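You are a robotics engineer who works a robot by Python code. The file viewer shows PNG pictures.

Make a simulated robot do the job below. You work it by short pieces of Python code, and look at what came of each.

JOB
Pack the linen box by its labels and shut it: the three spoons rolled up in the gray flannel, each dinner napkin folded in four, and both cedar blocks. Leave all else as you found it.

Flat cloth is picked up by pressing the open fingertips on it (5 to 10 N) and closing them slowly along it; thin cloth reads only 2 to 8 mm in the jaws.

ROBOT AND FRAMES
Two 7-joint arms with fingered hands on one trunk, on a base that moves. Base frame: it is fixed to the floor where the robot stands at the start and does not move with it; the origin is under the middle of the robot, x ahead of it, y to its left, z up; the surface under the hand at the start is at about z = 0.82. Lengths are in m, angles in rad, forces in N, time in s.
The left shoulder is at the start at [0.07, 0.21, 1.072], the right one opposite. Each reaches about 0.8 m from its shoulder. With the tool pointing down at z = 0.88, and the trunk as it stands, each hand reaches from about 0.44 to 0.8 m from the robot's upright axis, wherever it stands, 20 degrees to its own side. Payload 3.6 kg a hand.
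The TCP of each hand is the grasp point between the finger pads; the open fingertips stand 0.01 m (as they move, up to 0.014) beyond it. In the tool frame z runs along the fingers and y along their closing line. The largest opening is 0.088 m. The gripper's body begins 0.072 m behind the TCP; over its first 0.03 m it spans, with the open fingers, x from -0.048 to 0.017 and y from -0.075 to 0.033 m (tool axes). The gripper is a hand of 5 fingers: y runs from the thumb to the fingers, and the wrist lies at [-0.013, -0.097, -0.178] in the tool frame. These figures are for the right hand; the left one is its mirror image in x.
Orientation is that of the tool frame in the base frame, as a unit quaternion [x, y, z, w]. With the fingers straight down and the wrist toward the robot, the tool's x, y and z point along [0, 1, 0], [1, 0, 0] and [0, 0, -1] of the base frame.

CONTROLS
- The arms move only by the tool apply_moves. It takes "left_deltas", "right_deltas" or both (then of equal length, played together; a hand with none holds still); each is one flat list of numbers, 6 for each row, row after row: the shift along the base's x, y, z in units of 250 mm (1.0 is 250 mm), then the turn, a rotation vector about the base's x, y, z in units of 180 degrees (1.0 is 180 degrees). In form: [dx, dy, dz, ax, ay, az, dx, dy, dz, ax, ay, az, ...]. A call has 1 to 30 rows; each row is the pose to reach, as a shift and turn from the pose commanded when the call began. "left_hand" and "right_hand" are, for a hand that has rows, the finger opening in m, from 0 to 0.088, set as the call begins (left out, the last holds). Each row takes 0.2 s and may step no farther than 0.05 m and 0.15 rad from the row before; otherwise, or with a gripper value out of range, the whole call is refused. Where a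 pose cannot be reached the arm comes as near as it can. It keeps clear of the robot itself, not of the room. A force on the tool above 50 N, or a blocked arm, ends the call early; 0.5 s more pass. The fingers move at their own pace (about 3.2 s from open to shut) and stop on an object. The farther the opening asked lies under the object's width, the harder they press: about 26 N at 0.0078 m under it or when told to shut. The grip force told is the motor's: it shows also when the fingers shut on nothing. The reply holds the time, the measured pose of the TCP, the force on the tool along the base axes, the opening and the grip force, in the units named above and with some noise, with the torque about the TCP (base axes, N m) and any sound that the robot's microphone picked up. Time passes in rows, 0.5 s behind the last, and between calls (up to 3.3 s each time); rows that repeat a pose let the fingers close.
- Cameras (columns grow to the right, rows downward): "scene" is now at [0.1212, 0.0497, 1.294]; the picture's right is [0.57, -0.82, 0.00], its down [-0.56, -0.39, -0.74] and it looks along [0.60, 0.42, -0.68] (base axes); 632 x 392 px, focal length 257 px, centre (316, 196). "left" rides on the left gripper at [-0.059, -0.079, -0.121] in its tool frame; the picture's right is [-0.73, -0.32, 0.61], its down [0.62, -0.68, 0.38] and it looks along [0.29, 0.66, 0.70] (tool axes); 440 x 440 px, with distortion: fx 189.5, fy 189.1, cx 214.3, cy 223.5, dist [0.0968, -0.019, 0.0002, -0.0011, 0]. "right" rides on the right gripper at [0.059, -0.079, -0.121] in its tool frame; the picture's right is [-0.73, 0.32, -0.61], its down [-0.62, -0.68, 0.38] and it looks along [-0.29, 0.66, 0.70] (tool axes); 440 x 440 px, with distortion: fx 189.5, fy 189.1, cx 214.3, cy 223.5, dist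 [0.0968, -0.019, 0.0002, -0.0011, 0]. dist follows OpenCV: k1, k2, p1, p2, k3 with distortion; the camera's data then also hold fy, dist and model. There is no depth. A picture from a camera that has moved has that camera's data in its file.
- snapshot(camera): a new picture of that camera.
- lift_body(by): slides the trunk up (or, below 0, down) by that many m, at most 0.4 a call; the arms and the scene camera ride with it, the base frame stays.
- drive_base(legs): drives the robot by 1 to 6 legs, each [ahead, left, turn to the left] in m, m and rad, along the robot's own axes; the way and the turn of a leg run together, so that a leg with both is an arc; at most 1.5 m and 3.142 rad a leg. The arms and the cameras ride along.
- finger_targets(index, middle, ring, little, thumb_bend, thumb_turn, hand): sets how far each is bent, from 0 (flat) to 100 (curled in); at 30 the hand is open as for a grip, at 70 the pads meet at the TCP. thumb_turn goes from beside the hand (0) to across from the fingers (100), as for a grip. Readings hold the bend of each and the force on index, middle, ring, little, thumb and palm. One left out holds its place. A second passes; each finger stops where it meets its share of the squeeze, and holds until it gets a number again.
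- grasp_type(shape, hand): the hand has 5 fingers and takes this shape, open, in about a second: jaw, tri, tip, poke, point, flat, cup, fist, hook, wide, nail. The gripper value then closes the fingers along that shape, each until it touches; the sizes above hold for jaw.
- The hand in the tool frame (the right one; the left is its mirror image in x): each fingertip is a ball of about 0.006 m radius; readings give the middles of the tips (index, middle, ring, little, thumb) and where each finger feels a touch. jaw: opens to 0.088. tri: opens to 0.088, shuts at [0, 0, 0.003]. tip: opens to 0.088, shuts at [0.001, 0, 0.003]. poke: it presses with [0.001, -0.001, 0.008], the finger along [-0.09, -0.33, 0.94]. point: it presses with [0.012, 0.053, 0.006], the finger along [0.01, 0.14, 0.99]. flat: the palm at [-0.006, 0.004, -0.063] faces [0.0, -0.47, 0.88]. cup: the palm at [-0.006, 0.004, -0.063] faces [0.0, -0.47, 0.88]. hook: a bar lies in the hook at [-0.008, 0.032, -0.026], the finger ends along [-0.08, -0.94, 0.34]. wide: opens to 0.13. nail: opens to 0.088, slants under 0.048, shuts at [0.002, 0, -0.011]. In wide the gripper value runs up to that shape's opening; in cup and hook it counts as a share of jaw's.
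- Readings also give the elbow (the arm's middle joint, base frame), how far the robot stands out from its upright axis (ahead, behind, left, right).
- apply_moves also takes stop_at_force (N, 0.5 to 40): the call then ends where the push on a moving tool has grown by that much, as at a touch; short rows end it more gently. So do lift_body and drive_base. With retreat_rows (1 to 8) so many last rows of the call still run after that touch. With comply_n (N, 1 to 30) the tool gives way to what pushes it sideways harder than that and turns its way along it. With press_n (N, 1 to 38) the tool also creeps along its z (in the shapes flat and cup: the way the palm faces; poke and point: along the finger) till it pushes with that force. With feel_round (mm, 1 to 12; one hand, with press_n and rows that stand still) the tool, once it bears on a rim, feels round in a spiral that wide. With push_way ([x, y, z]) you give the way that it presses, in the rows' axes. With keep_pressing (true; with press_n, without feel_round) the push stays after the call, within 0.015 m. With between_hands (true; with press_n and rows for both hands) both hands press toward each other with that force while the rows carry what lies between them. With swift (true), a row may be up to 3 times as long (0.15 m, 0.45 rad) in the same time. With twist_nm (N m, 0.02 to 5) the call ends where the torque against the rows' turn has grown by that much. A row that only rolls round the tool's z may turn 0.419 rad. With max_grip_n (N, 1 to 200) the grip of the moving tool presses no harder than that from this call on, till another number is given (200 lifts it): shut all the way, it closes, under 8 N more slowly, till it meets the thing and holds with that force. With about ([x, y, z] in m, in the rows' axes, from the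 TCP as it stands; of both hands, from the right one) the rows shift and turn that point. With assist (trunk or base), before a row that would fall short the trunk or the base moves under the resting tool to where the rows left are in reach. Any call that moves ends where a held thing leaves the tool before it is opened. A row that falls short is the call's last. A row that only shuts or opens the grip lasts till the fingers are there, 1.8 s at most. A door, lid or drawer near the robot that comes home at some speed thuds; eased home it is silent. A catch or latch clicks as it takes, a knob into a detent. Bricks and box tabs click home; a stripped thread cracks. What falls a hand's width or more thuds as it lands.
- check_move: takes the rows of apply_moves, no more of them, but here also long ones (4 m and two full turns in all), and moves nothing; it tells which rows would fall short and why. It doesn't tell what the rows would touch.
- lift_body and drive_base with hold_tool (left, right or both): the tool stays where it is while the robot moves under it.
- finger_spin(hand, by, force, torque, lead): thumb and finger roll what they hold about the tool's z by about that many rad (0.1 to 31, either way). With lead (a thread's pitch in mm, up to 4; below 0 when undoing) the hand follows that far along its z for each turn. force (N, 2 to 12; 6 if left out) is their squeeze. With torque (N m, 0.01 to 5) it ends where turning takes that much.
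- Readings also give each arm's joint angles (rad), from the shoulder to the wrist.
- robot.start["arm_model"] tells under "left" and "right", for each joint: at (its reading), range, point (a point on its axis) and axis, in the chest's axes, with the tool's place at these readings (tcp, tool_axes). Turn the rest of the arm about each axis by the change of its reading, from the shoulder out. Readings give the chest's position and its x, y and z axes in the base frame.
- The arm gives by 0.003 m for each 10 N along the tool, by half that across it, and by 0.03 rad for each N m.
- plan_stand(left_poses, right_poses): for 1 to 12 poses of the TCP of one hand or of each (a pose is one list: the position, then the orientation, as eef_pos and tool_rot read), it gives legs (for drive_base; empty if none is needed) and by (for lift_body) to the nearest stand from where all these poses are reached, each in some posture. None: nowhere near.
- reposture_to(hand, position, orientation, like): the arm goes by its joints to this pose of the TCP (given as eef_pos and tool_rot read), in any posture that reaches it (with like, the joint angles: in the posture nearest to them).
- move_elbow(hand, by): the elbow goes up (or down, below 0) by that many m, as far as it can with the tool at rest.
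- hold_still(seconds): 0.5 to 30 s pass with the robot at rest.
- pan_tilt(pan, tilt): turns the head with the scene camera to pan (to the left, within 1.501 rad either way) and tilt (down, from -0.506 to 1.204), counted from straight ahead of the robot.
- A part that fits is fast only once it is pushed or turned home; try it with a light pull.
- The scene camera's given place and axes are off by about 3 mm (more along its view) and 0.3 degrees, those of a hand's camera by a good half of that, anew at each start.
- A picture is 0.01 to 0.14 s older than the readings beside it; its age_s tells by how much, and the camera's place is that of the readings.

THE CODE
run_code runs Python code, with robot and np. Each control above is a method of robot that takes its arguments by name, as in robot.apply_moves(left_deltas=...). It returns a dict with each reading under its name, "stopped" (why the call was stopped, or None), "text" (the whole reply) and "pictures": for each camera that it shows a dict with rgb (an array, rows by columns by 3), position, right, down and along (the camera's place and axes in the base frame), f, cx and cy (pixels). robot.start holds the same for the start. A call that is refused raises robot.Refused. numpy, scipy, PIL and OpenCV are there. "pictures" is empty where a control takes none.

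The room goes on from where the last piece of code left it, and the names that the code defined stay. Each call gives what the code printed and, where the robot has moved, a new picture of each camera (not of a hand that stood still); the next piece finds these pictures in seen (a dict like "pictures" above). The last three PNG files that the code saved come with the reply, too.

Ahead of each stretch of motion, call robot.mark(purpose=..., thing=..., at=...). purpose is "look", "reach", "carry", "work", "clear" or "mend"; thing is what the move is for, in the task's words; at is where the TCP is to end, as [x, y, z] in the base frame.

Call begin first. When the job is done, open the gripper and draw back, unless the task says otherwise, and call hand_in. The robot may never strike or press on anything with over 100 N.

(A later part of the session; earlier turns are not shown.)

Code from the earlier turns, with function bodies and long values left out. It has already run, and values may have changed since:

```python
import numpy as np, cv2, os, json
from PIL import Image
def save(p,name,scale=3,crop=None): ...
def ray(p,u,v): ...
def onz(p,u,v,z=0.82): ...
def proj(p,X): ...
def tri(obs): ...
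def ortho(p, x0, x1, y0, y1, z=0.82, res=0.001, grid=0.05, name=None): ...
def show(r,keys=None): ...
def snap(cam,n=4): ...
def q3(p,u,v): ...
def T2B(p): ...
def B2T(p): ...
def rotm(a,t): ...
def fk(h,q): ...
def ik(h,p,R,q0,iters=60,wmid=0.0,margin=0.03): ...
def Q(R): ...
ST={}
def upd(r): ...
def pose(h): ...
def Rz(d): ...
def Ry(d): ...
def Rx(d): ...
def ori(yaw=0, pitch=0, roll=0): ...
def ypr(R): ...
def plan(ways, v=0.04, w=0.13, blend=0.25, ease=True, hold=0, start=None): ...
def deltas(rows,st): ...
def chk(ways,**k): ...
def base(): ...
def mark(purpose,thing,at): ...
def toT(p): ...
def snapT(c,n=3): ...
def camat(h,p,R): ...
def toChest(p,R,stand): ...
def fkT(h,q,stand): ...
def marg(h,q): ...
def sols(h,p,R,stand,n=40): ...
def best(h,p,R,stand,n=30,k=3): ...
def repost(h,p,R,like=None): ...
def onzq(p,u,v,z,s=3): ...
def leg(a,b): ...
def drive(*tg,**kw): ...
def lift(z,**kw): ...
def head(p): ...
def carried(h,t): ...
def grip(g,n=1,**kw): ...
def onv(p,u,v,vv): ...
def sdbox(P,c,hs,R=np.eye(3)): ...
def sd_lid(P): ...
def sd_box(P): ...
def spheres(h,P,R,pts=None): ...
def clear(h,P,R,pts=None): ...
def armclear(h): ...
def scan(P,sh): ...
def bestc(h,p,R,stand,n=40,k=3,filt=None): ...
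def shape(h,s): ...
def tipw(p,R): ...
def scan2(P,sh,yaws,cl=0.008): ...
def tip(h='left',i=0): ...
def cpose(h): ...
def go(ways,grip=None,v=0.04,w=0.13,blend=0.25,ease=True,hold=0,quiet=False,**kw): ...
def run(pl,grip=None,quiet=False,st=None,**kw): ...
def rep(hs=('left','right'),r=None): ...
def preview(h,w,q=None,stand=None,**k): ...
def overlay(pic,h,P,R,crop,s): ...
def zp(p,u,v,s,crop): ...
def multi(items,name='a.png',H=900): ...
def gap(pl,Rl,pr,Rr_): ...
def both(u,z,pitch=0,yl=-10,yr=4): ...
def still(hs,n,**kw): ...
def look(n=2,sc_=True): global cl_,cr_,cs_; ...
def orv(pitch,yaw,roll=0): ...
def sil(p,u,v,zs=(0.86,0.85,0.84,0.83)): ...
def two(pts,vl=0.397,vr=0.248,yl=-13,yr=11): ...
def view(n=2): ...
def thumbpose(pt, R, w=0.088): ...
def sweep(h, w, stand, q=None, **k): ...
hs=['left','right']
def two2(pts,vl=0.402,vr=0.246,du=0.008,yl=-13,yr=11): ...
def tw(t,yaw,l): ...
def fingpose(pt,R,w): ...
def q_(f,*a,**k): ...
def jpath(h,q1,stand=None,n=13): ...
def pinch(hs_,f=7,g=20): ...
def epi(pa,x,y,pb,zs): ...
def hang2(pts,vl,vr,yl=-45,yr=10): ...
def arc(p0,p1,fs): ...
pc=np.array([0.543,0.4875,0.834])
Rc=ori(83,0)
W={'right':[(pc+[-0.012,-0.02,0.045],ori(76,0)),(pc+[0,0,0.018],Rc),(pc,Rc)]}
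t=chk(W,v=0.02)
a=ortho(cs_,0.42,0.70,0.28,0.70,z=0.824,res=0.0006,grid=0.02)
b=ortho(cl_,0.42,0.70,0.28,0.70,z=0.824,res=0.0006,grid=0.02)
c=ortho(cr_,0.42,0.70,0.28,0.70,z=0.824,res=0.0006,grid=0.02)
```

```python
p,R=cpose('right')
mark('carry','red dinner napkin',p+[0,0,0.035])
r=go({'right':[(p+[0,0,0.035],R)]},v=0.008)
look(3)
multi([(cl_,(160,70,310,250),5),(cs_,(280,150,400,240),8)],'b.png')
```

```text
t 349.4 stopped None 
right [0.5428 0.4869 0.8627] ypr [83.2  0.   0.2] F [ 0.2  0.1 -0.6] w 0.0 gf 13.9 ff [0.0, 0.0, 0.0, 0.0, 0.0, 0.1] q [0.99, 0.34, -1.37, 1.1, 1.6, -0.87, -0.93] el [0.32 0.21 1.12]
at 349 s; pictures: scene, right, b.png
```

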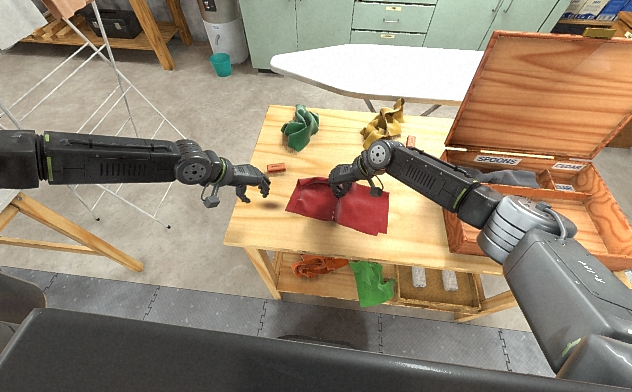

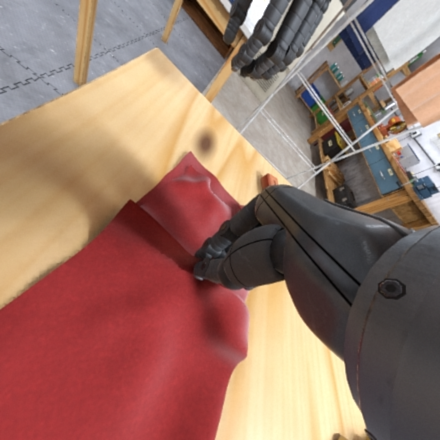

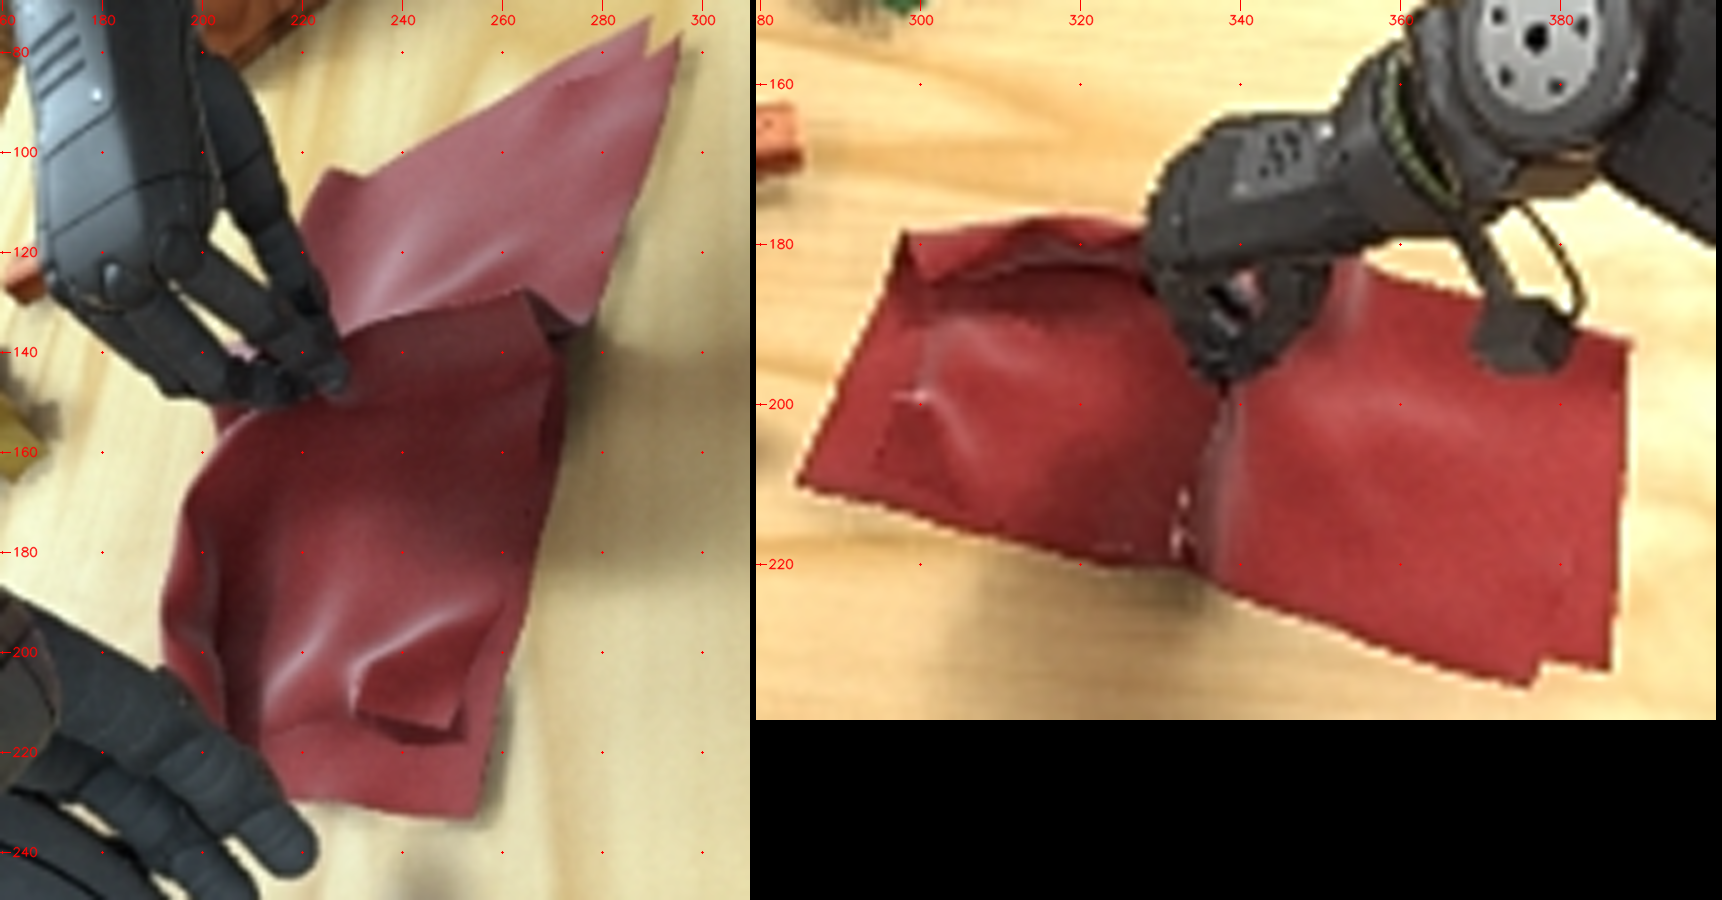

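```python
p,R=cpose('right')
mark('mend','red dinner napkin',(0.545,0.503,0.833))
r=go({'right':[((0.547,0.501,0.8335),R)]},v=0.009)
r=go({'right':[((0.548,0.507,0.8325),R)]},grip={'right':0.04},v=0.0009,ease=False)
mark('reach','right end of the red dinner napkin',(0.525,0.36,0.87))
r=go({'right':[((0.548,0.505,0.865),R),((0.527,0.37,0.875),R)]},v=[0.014,0.03])
look(3)
a=ortho(cs_,0.42,0.70,0.28,0.70,z=0.824,res=0.0006,grid=0.02);b=ortho(cl_,0.42,0.70,0.28,0.70,z=0.824,res=0.0006,grid=0.02);c=ortho(cr_,0.42,0.70,0.28,0.70,z=0.824,res=0.0006,grid=0.02)
Image.fromarray(np.hstack([a,b,c])).save('a.png');multi([(cl_,(160,50,310,250),4.5),(cr_,(80,90,300,400),3)],'b.png')
```

```text
t 350.8 stopped None 
right [0.547  0.5017 0.8338] ypr [83.2 -0.1  0.3] F [ 0.3 -0.2  0.4] w 0.0 gf 13.6 ff [0.0, 0.1, 0.0, 0.1, 0.0, 0.0] q [0.95, 0.23, -1.35, 0.93, 1.62, -0.85, -1.04] el [0.32 0.24 1.11]
t 353.5 stopped None 
right [0.5479 0.5065 0.8323] ypr [83.2  0.   0.3] F [ 0.5 -0.3  0.2] w 0.0403 gf 0.0 ff [0.0, 0.1, 0.1, 0.0, 0.0, 0.1] q [0.95, 0.22, -1.35, 0.91, 1.62, -0.85, -1.04] el [0.32 0.25 1.11]
t 355.6 stopped None 
right [0.527  0.3698 0.8754] ypr [83.2 -0.1  0. ] F [ 0.1  0.5 -0.6] w 0.0403 gf 0.1 ff [0.1, 0.0, 0.0, 0.0, 0.0, 0.0] q [0.94, 0.64, -1.29, 1.31, 1.69, -0.93, -1.06] el [0.29 0.12 1.13]
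at 356 s; pictures: scene, right, b.png
```

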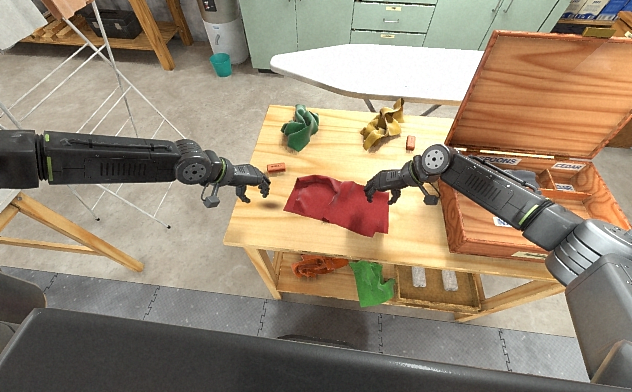

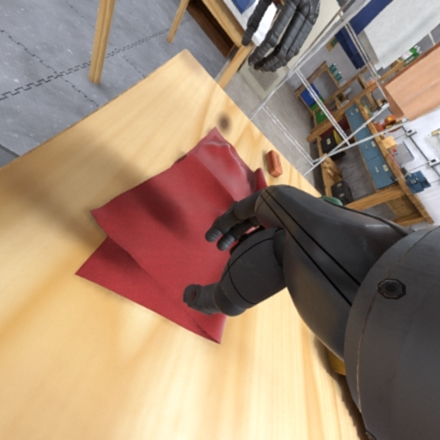

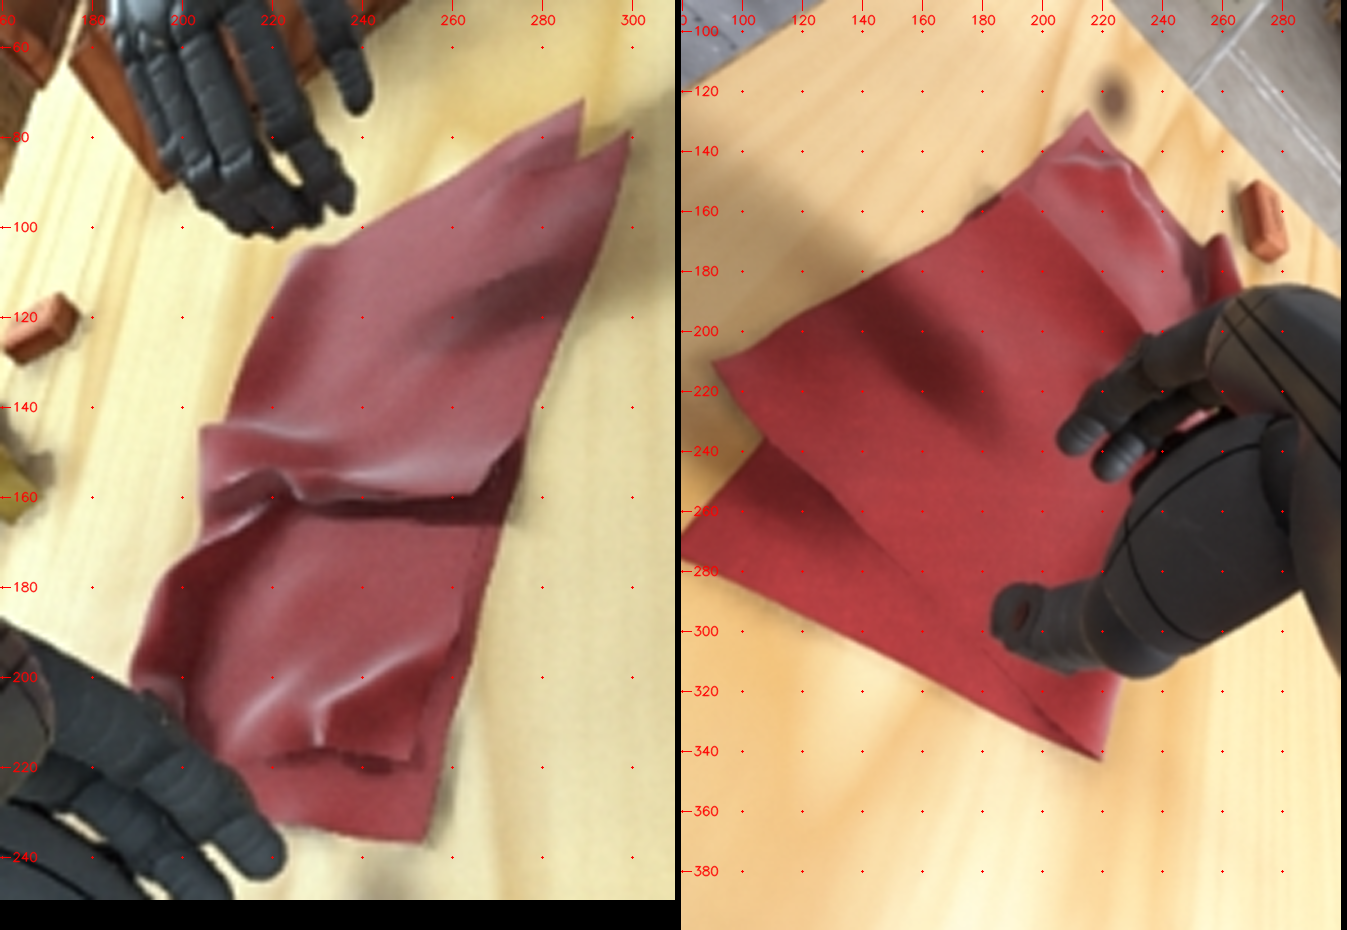

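View /workdir/runs/start0/a.png

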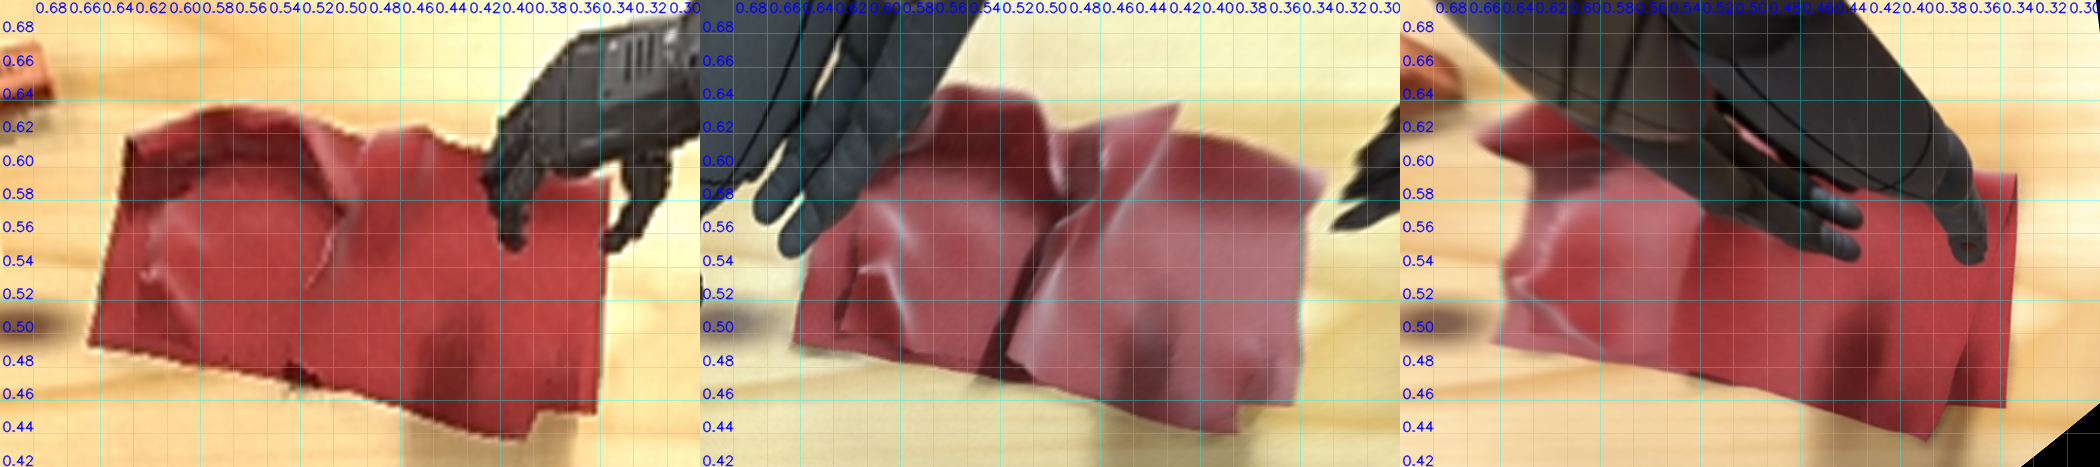

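```python
Rl=ori(-92,0);Rr_1=ori(83,0)
pl1=np.array([0.528,0.582,0.835]);pr1=np.array([0.50,0.417,0.835])
W={'left':[((0.52,0.60,0.875),ori(-86,0)),(pl1+[0,0,0.015],Rl),(pl1,Rl)],'right':[((0.505,0.41,0.865),Rr_1),(pr1+[0,0,0.015],Rr_1),(pr1,Rr_1)]}
print(gap(pl1,Rl,pr1,Rr_1));t=chk(W,v=0.02)
if 'every row' in t:
    mark('mend','red dinner napkin',pl1)
    r=go(W,v=[0.03,0.015,0.008],blend=0.15)
    for k in range(3):
        r=still(hs,4 if k==0 else 2,press_n=4,quiet=True)
        if all(B2T(ST[h+'_ft_force'])[2]>2.3 for h in hs): break
    rep()
    st={h:pose(h) for h in hs};dl=np.array([0.001,0.038,0]);dr=np.array([0.006,-0.025,0])
    r=run({'left':[(st['left'][0]+dl*(i+1)/7,st['left'][1]) for i in range(7)],'right':[(st['right'][0]+dr*(i+1)/7,st['right'][1]) for i in range(7)]},st=st,press_n=4)
    look(3)
    a=ortho(cs_,0.42,0.70,0.28,0.70,z=0.824,res=0.0006,grid=0.02)
    multi([(cl_,(140,100,400,360),3),(cr_,(40,100,300,400),3)],'b.png');Image.fromarray(a).save('a.png')
```

```text
0.08378962248958
every row is in reach
left fingertips at the last pose, as now bent (base frame): [[0.456, 0.616, 0.831], [0.47, 0.617, 0.832], [0.484, 0.618, 0.835], [0.497, 0.617, 0.845], [0.457, 0.66, 0.832]]
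right fingertips at the last pose, as now bent (base frame): [[0.445, 0.497, 0.83], [0.459, 0.497, 0.831], [0.473, 0.497, 0.834], [0.485, 0.499, 0.844], [0.449, 0.444, 0.833]]
t 358.8 stopped None 
left [0.5276 0.5816 0.8348] ypr [-92.    0.3   0. ] F [0.2 0.1 0.3] w 0.0291 gf 0.1 ff [0.0, 0.0, 0.0, 0.0, 0.0, 0.0] q [1.14, 0.46, -1.76, 1.08, 2.12, -0.77, -1.36] el [0.33 0.82 1.16]
right [0.5003 0.417  0.8346] ypr [83.   0.   0.1] F [-0.1  0.   0. ] w 0.0403 gf 0.1 ff [0.0, 0.0, 0.1, 0.0, 0.0, 0.1] q [0.89, 0.57, -1.37, 1.32, 1.6, -0.81, -0.96] el [0.29 0.15 1.11]
left [0.5275 0.581  0.831 ] ypr [-92.    0.2   0.1] F [1.1 0.3 4.1] w 0.0291 gf 0.1 ff [0.1, 0.0, 0.0, 0.0, 0.0, 0.0] q [1.13, 0.45, -1.75, 1.06, 2.12, -0.78, -1.38] el [0.33 0.82 1.15]
right [0.5003 0.417  0.8307] ypr [83.  -0.1  0. ] F [-0.1 -0.6  4.9] w 0.0404 gf 0.0 ff [0.0, 0.1, 0.0, 0.0, 0.0, 0.0] q [0.88, 0.56, -1.37, 1.3, 1.61, -0.8, -0.98] el [0.29 0.15 1.11]
t 362.2 stopped None 
left [0.5288 0.6191 0.8309] ypr [-92.1   0.2   0. ] F [-0.  -1.3  4.2] w 0.0299 gf 0.0 ff [0.0, 0.1, 0.0, 0.0, 0.1, 0.1] q [1.11, 0.52, -1.71, 1.06, 2.13, -0.83, -1.45] el [0.32 0.84 1.15]
right [0.5057 0.3937 0.8307] ypr [83.  -0.1  0.2] F [-0.8  1.9  4.8] w 0.0405 gf 0.1 ff [0.1, 0.0, 0.0, 0.0, 0.0, 0.0] q [0.87, 0.59, -1.34, 1.28, 1.65, -0.83, -1.06] el [0.28 0.14 1.11]
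at 363 s; pictures: scene, right, left, b.png, a.png
```

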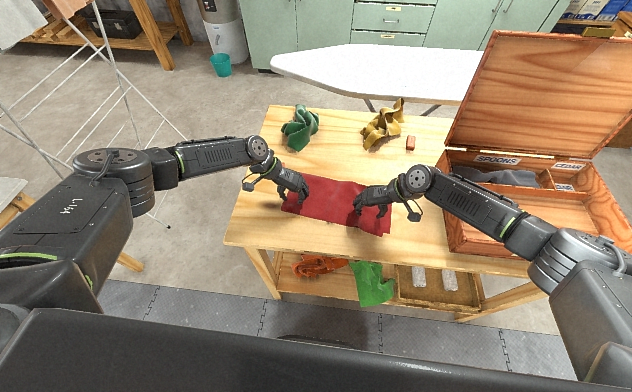

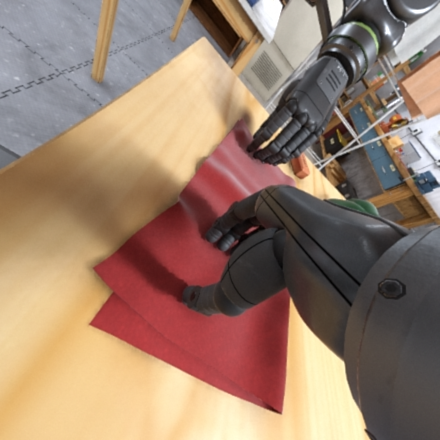

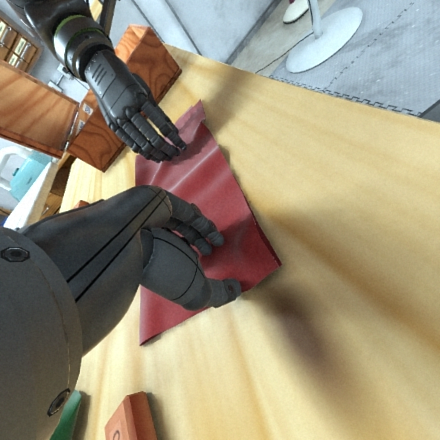

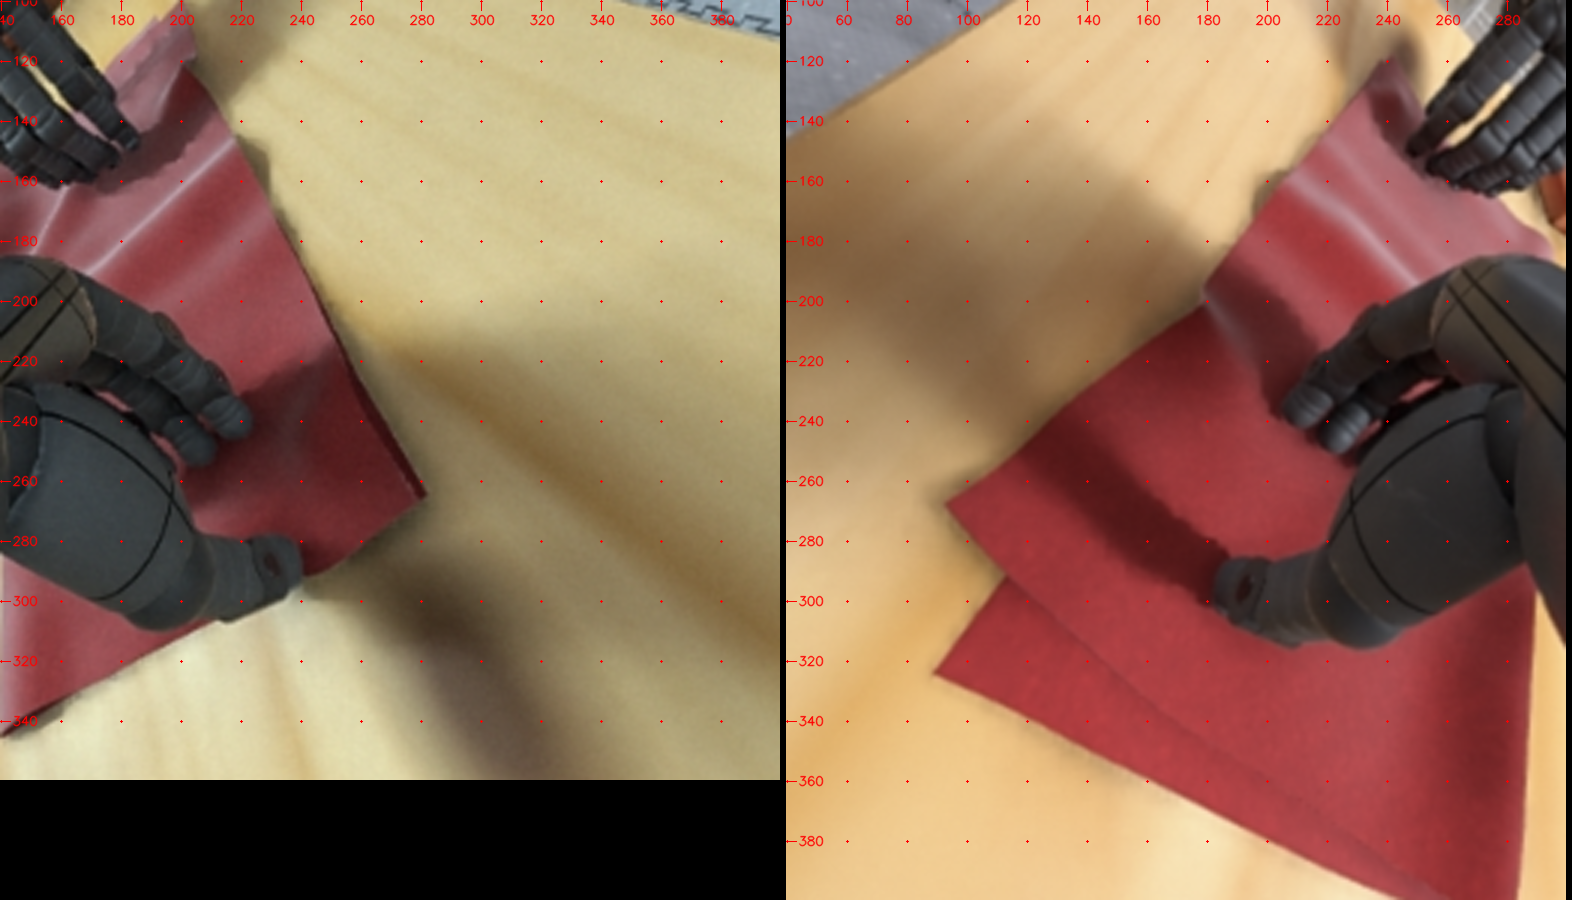

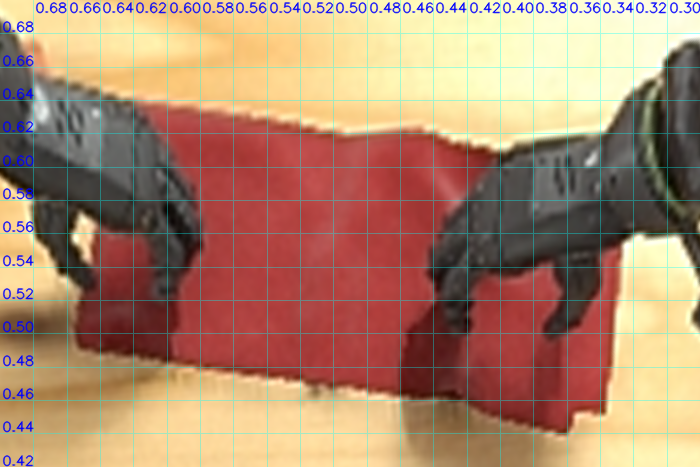

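```python
c=ortho(cr_,0.42,0.64,0.30,0.48,z=0.8225,res=0.00025,grid=0.01)
Image.fromarray(c).save('a.png')
for n,(x,y) in dict(low_corner=(88,324),low_mid=(170,364),low_far=(245,400),up_cross=(113,291),up_mid=(175,342),up2=(215,365)).items(): print(n,onz(cr_,x,y,0.8225).round(4))
```

```text
low_corner [0.4547 0.3324 0.8225]
low_mid [0.5067 0.3268 0.8225]
low_far [0.5705 0.3222 0.8225]
up_cross [0.4568 0.3501 0.8225]
up_mid [0.5054 0.3374 0.8225]
up2 [0.5398 0.3337 0.8225]
at 363 s; pictures: a.png
```

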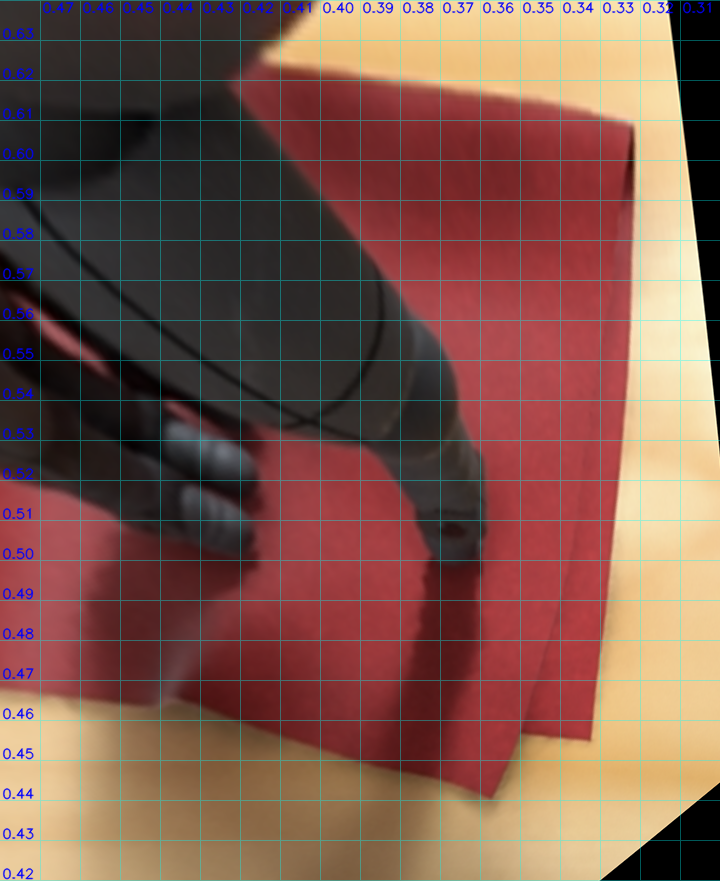

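```python
Rc=ori(85,0);pr0,_=pose('right');pc=thumbpose((0.519,0.3283,0.8315),Rc,0.035);print(pc)
W={'right':[(pr0+[0,0,0.014],Rc),(pc+[0,0,0.014],Rc),(pc,Rc)]}
mark('reach','right end of the red dinner napkin',pc)
r=go(W,grip={'right':0.035},v=[0.008,0.015,0.007],blend=0.12)
for k in range(3):
    r=still(['right'],4 if k==0 else 2,press_n=7,quiet=True)
    if B2T(ST['right_ft_force'])[2]>4: break
rep(['right']);print(tip('right',4))
look(2);c0=cr_
p,R=pose('right');mark('work','right end of the red dinner napkin',p+R[:,1]*0.016)
r=run({'right':[(p+R[:,1]*0.016*min(1,(i+1)/7),R) for i in range(10)]},grip={'right':0},st={'right':(p,R)},press_n=7,max_grip_n=14)
look(2);print(ST['right_fingertips'])
multi([(c0,(90,180,300,380),4),(cr_,(90,180,300,380),4)],'b.png');save(cs_,'a.png',8,(330,160,430,245))
```

```text
[0.521  0.3517 0.8325]
t 364.2 stopped stopped in row 4 (right hand): the held thing left the tool; the commanded pose is now the measured one 
right [0.5087 0.3854 0.8449] ypr [84.6  0.3 -0.5] F [ 0.1  0.5 -0.6] w 0.0328 gf 0.0 ff [0.0, 0.0, 0.1, 0.0, 0.0, 0.0] q [0.89, 0.62, -1.33, 1.31, 1.65, -0.87, -1.07] el [0.28 0.13 1.12]
right [0.5084 0.3857 0.8309] ypr [84.6  0.3 -0.6] F [0.1 0.5 6.3] w 0.0349 gf 0.0 ff [0.0, 0.0, 0.0, 0.0, 0.0, 0.0] q [0.87, 0.6, -1.32, 1.26, 1.66, -0.86, -1.11] el [0.28 0.14 1.11]
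[0.5068 0.362  0.8287]
t 370.4 stopped None 
right [0.5102 0.4017 0.8301] ypr [84.8  0.5 -0.6] F [ 0.2 -0.8  6.9] w 0.0 gf 13.6 ff [0.0, 0.1, 0.0, 0.0, 0.0, 0.0] q [0.88, 0.56, -1.33, 1.25, 1.63, -0.85, -1.08] el [0.29 0.15 1.11]
[[0.0048, -0.001, 0.0023], [-0.0095, -0.0027, 0.0038], [-0.0228, -0.0007, -0.0001], [-0.0354, -0.0002, -0.0101], [-0.0003, -0.0114, 0.0027]]
at 371 s; pictures: scene, right, left, b.png, a.png
```

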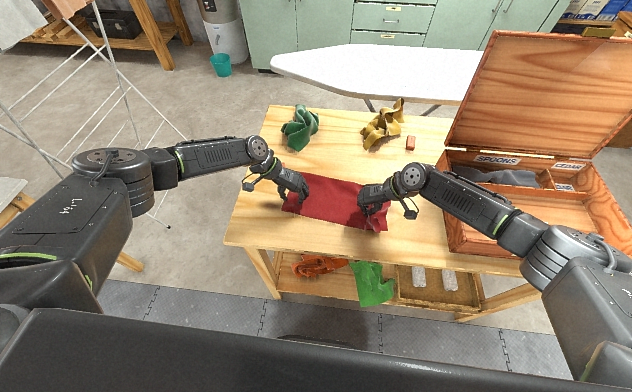

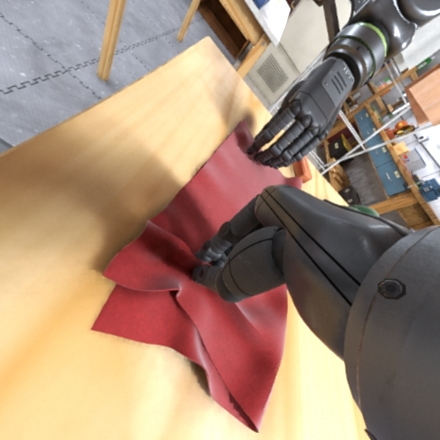

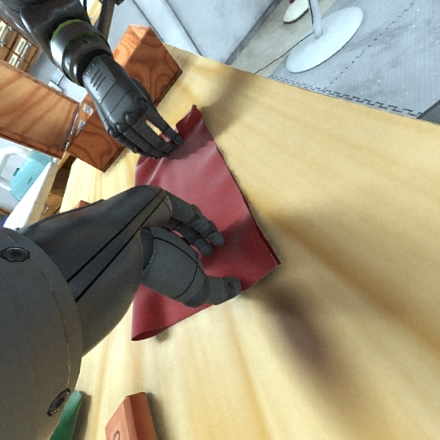

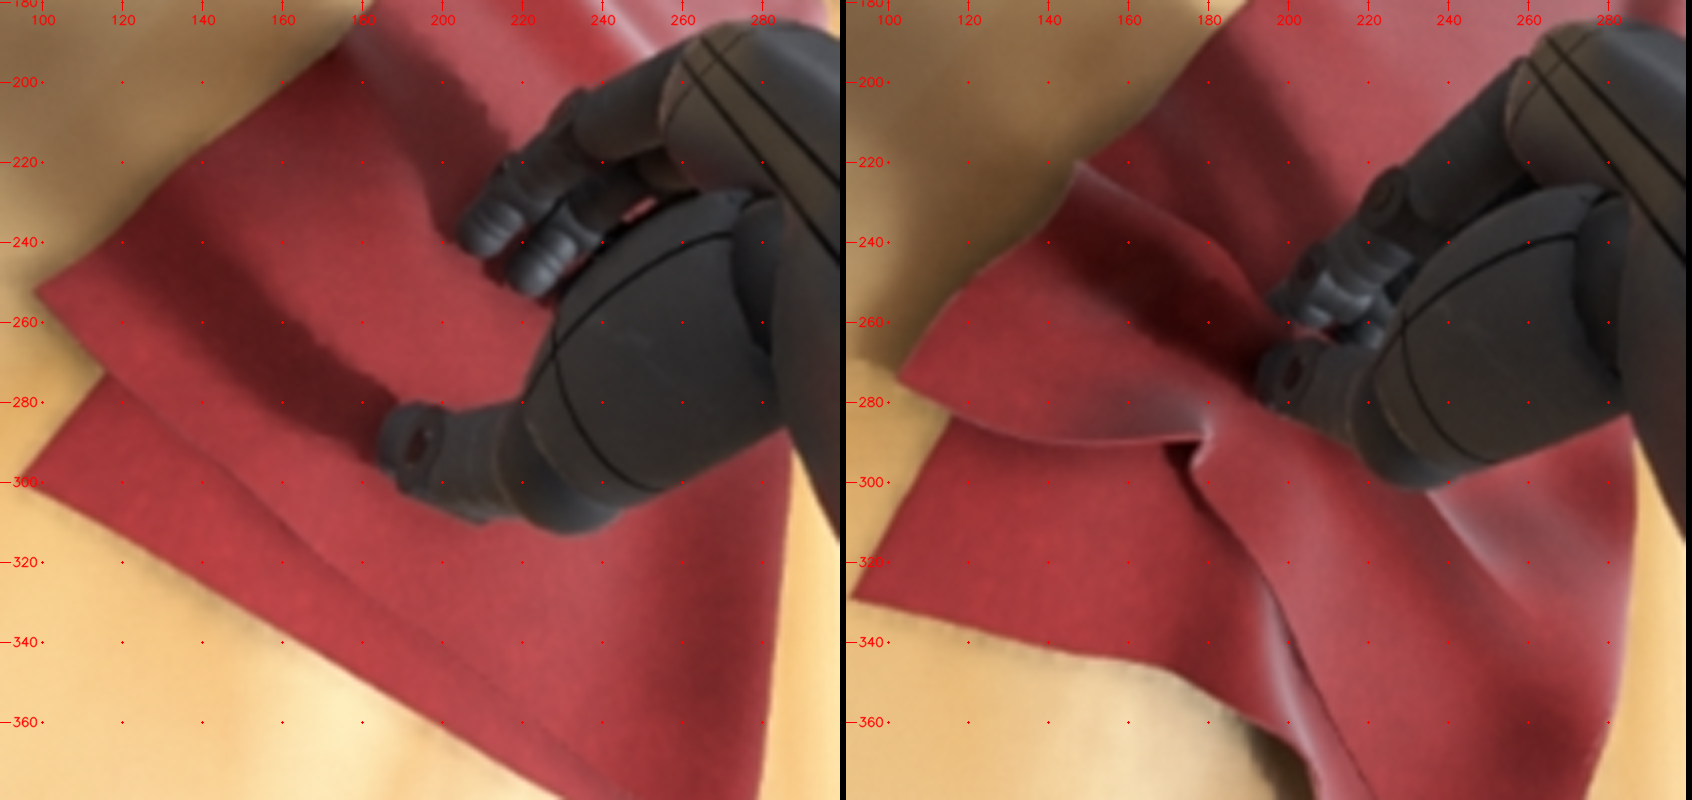

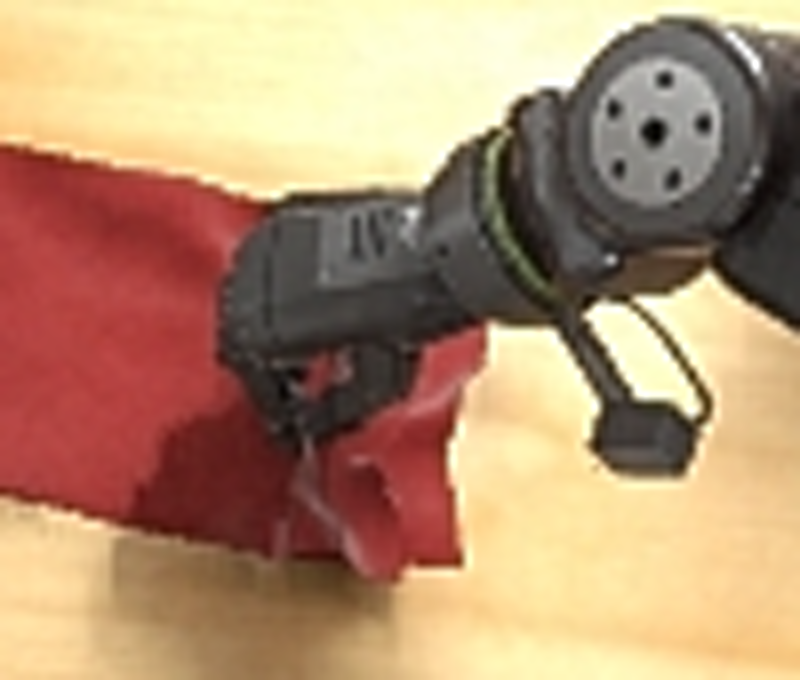

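```python
class Halt(Exception): pass
def goe(ways,**k):
    # empty-handed move: a 'held thing left' stop is resumed, any other stop raises
    r=go(ways,**k)
    for i in range(2):
        if not r['stopped']: break
        if 'held thing left' not in r['stopped']: raise Halt(r['stopped'])
        hs_=list(ways);n=len(ways[hs_[0]]);import re
        row=int(re.search(r'row (\d+)',r['stopped']).group(1))
        # first waypoint that still lies ahead
        d=[sum(np.linalg.norm(np.array(ways[h][j][0])-pose(h)[0]) for h in hs_) for j in range(n)];j=int(np.argmin(d))
        if j<n-1 and sum(np.linalg.norm(np.array(ways[h][j+1][0])-pose(h)[0]) for h in hs_)<=sum(np.linalg.norm(np.array(ways[h][j+1][0])-np.array(ways[h][j][0])) for h in hs_)+0.002: j+=1
        k=dict(k)
        for key in ('v','w'):
            if np.ndim(k.get(key,0)): k[key]=list(k[key])[j:]
        ways={h:ways[h][j:] for h in hs_};r=go(ways,**k)
    for h in ways:
        if np.linalg.norm(pose(h)[0]-np.array(ways[h][-1][0]))>0.004: raise Halt('not there '+h)
    return r
p,R=pose('right');mark('mend','red dinner napkin',p-R[:,1]*0.016)
r=run({'right':[(p-R[:,1]*0.016*min(1,(i+1)/7),R) for i in range(9)]},grip={'right':0.035},st={'right':(p,R)},press_n=5)
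p,R=pose('right')
r=goe({'right':[(p+[0,0,0.016],Rc),(pc+[0,0,0.016],Rc)]},v=[0.008,0.015],blend=0.12)
look(3)
c=ortho(cr_,0.42,0.64,0.30,0.48,z=0.8225,res=0.00025,grid=0.01)
Image.fromarray(c).save('a.png');save(cr_,'b.png',4,(70,150,300,390))
```

```text
t 373.0 stopped None 
right [0.5092 0.3866 0.8303] ypr [84.8  0.1 -0.5] F [0.8 1.1 7.1] w 0.0271 gf 1.2 ff [0.0, 0.0, 0.0, 0.0, 0.0, 0.0] q [0.86, 0.59, -1.31, 1.26, 1.66, -0.86, -1.12] el [0.28 0.14 1.11]
t 374.9 stopped None 
right [0.5213 0.3527 0.8487] ypr [84.6  0.3  0.1] F [ 0.5  0.5 -0.4] w 0.035 gf 0.0 ff [0.0, 0.0, 0.0, 0.0, 0.1, 0.1] q [0.88, 0.64, -1.26, 1.24, 1.7, -0.94, -1.18] el [0.28 0.13 1.12]
at 375 s; pictures: scene, right, left, a.png, b.png
```

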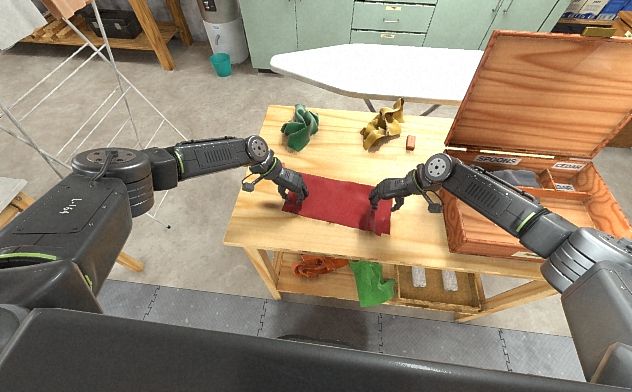

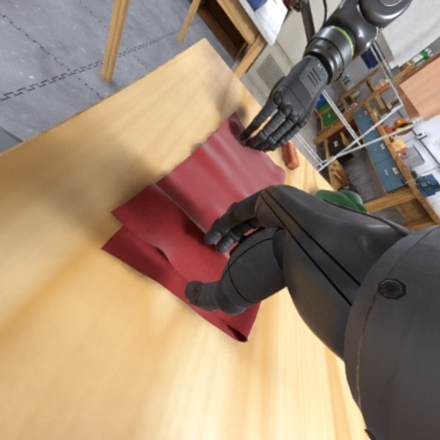

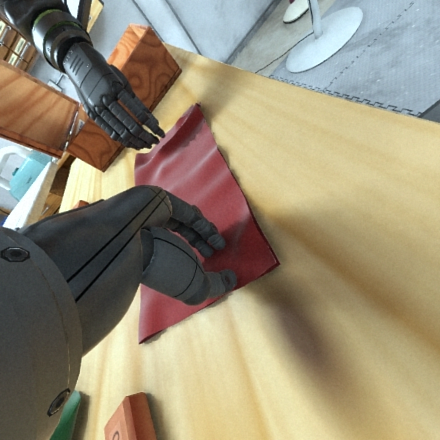

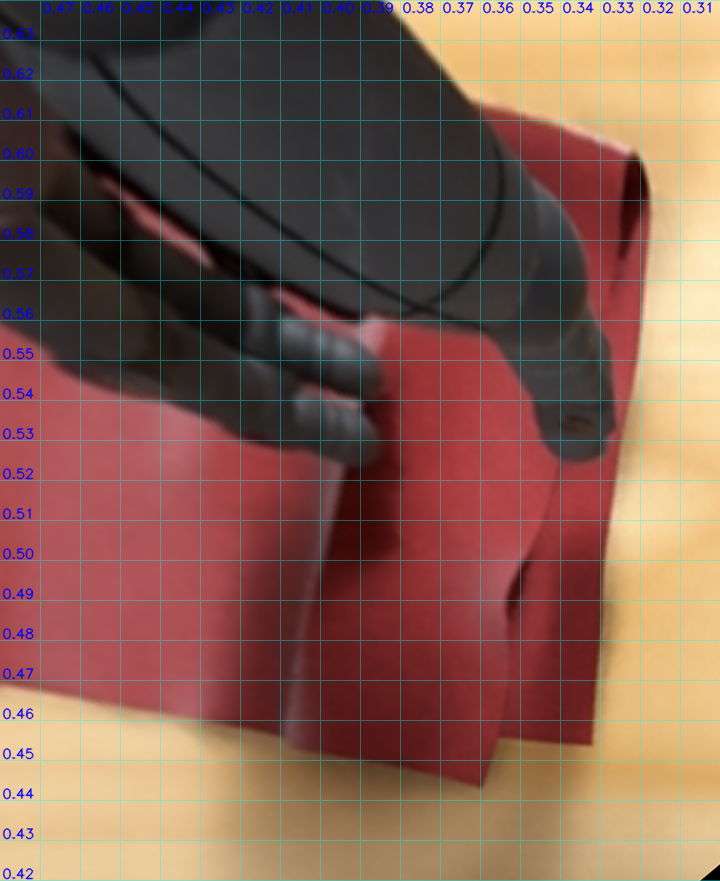

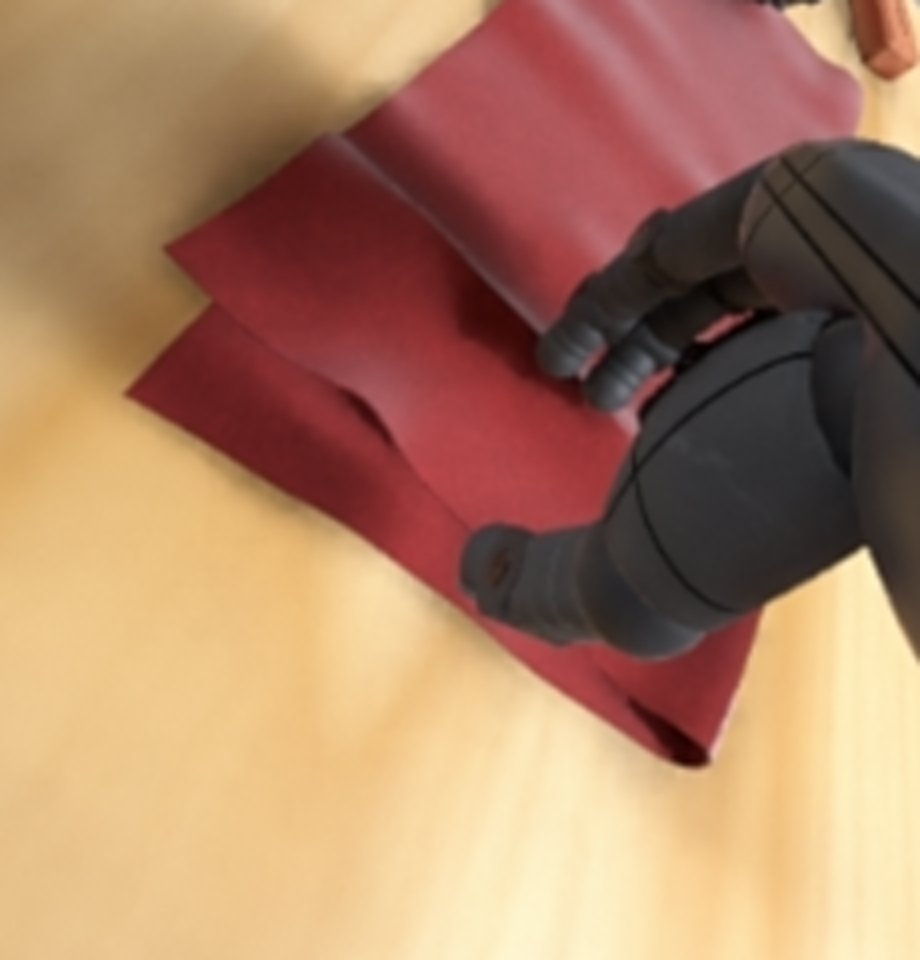

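```python
def press(hs_,f=7):
    hs_=[hs_] if isinstance(hs_,str) else list(hs_)
    for k in range(4):
        r=still(hs_,4 if k==0 else 2,press_n=f,quiet=True)
        if all(B2T(ST[h+'_ft_force'])[2]>f*0.55 for h in hs_): break
    rep(hs_,r)
pc=thumbpose((0.519,0.331,0.8315),Rc,0.035)
mark('reach','right end of the red dinner napkin',pc)
r=goe({'right':[(pc,Rc)]},v=0.007)
press('right');print(tip('right',4))
look(2);c0=cr_
p,R=pose('right');mark('work','right end of the red dinner napkin',p+R[:,1]*0.013)
r=run({'right':[(p+R[:,1]*0.013*min(1,(i+1)/7),R) for i in range(9)]},grip={'right':0},st={'right':(p,R)},press_n=7,max_grip_n=14)
look(2);print(ST['right_fingertips'])
multi([(c0,(90,180,300,380),4),(cr_,(90,180,300,380),4)],'b.png');save(cs_,'a.png',8,(330,160,430,245))
```

```text
t 376.4 stopped None 
right [0.5208 0.3539 0.8332] ypr [85.2 -0.2 -0.3] F [ 0.3 -0.   0.1] w 0.035 gf 0.0 ff [0.1, 0.0, 0.1, 0.0, 0.0, 0.0] q [0.86, 0.61, -1.25, 1.19, 1.72, -0.93, -1.24] el [0.28 0.13 1.11]
t 377.4 stopped None 
right [0.5214 0.3541 0.8305] ypr [85.2 -0.5 -0.4] F [-0.4 -0.2  8.6] w 0.0354 gf 0.0 ff [0.0, 0.0, 0.0, 0.1, 0.0, 0.0] q [0.85, 0.6, -1.25, 1.17, 1.72, -0.93, -1.26] el [0.28 0.14 1.11]
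[0.5193 0.3286 0.8282]
t 379.9 stopped None 
right [0.5224 0.3676 0.8311] ypr [85.2 -0.2 -0.3] F [-1.3  0.1  6.7] w 0.0 gf 13.8 ff [0.0, 0.1, 0.0, 0.2, 0.1, 0.0] q [0.86, 0.58, -1.26, 1.17, 1.7, -0.92, -1.22] el [0.28 0.14 1.11]
[[0.0047, 0.0044, 0.0033], [-0.0085, 0.0018, 0.0043], [-0.0225, -0.001, 0.0006], [-0.0364, -0.0009, -0.0101], [0.0, -0.0058, 0.0031]]
at 380 s; pictures: scene, right, b.png, a.png
```

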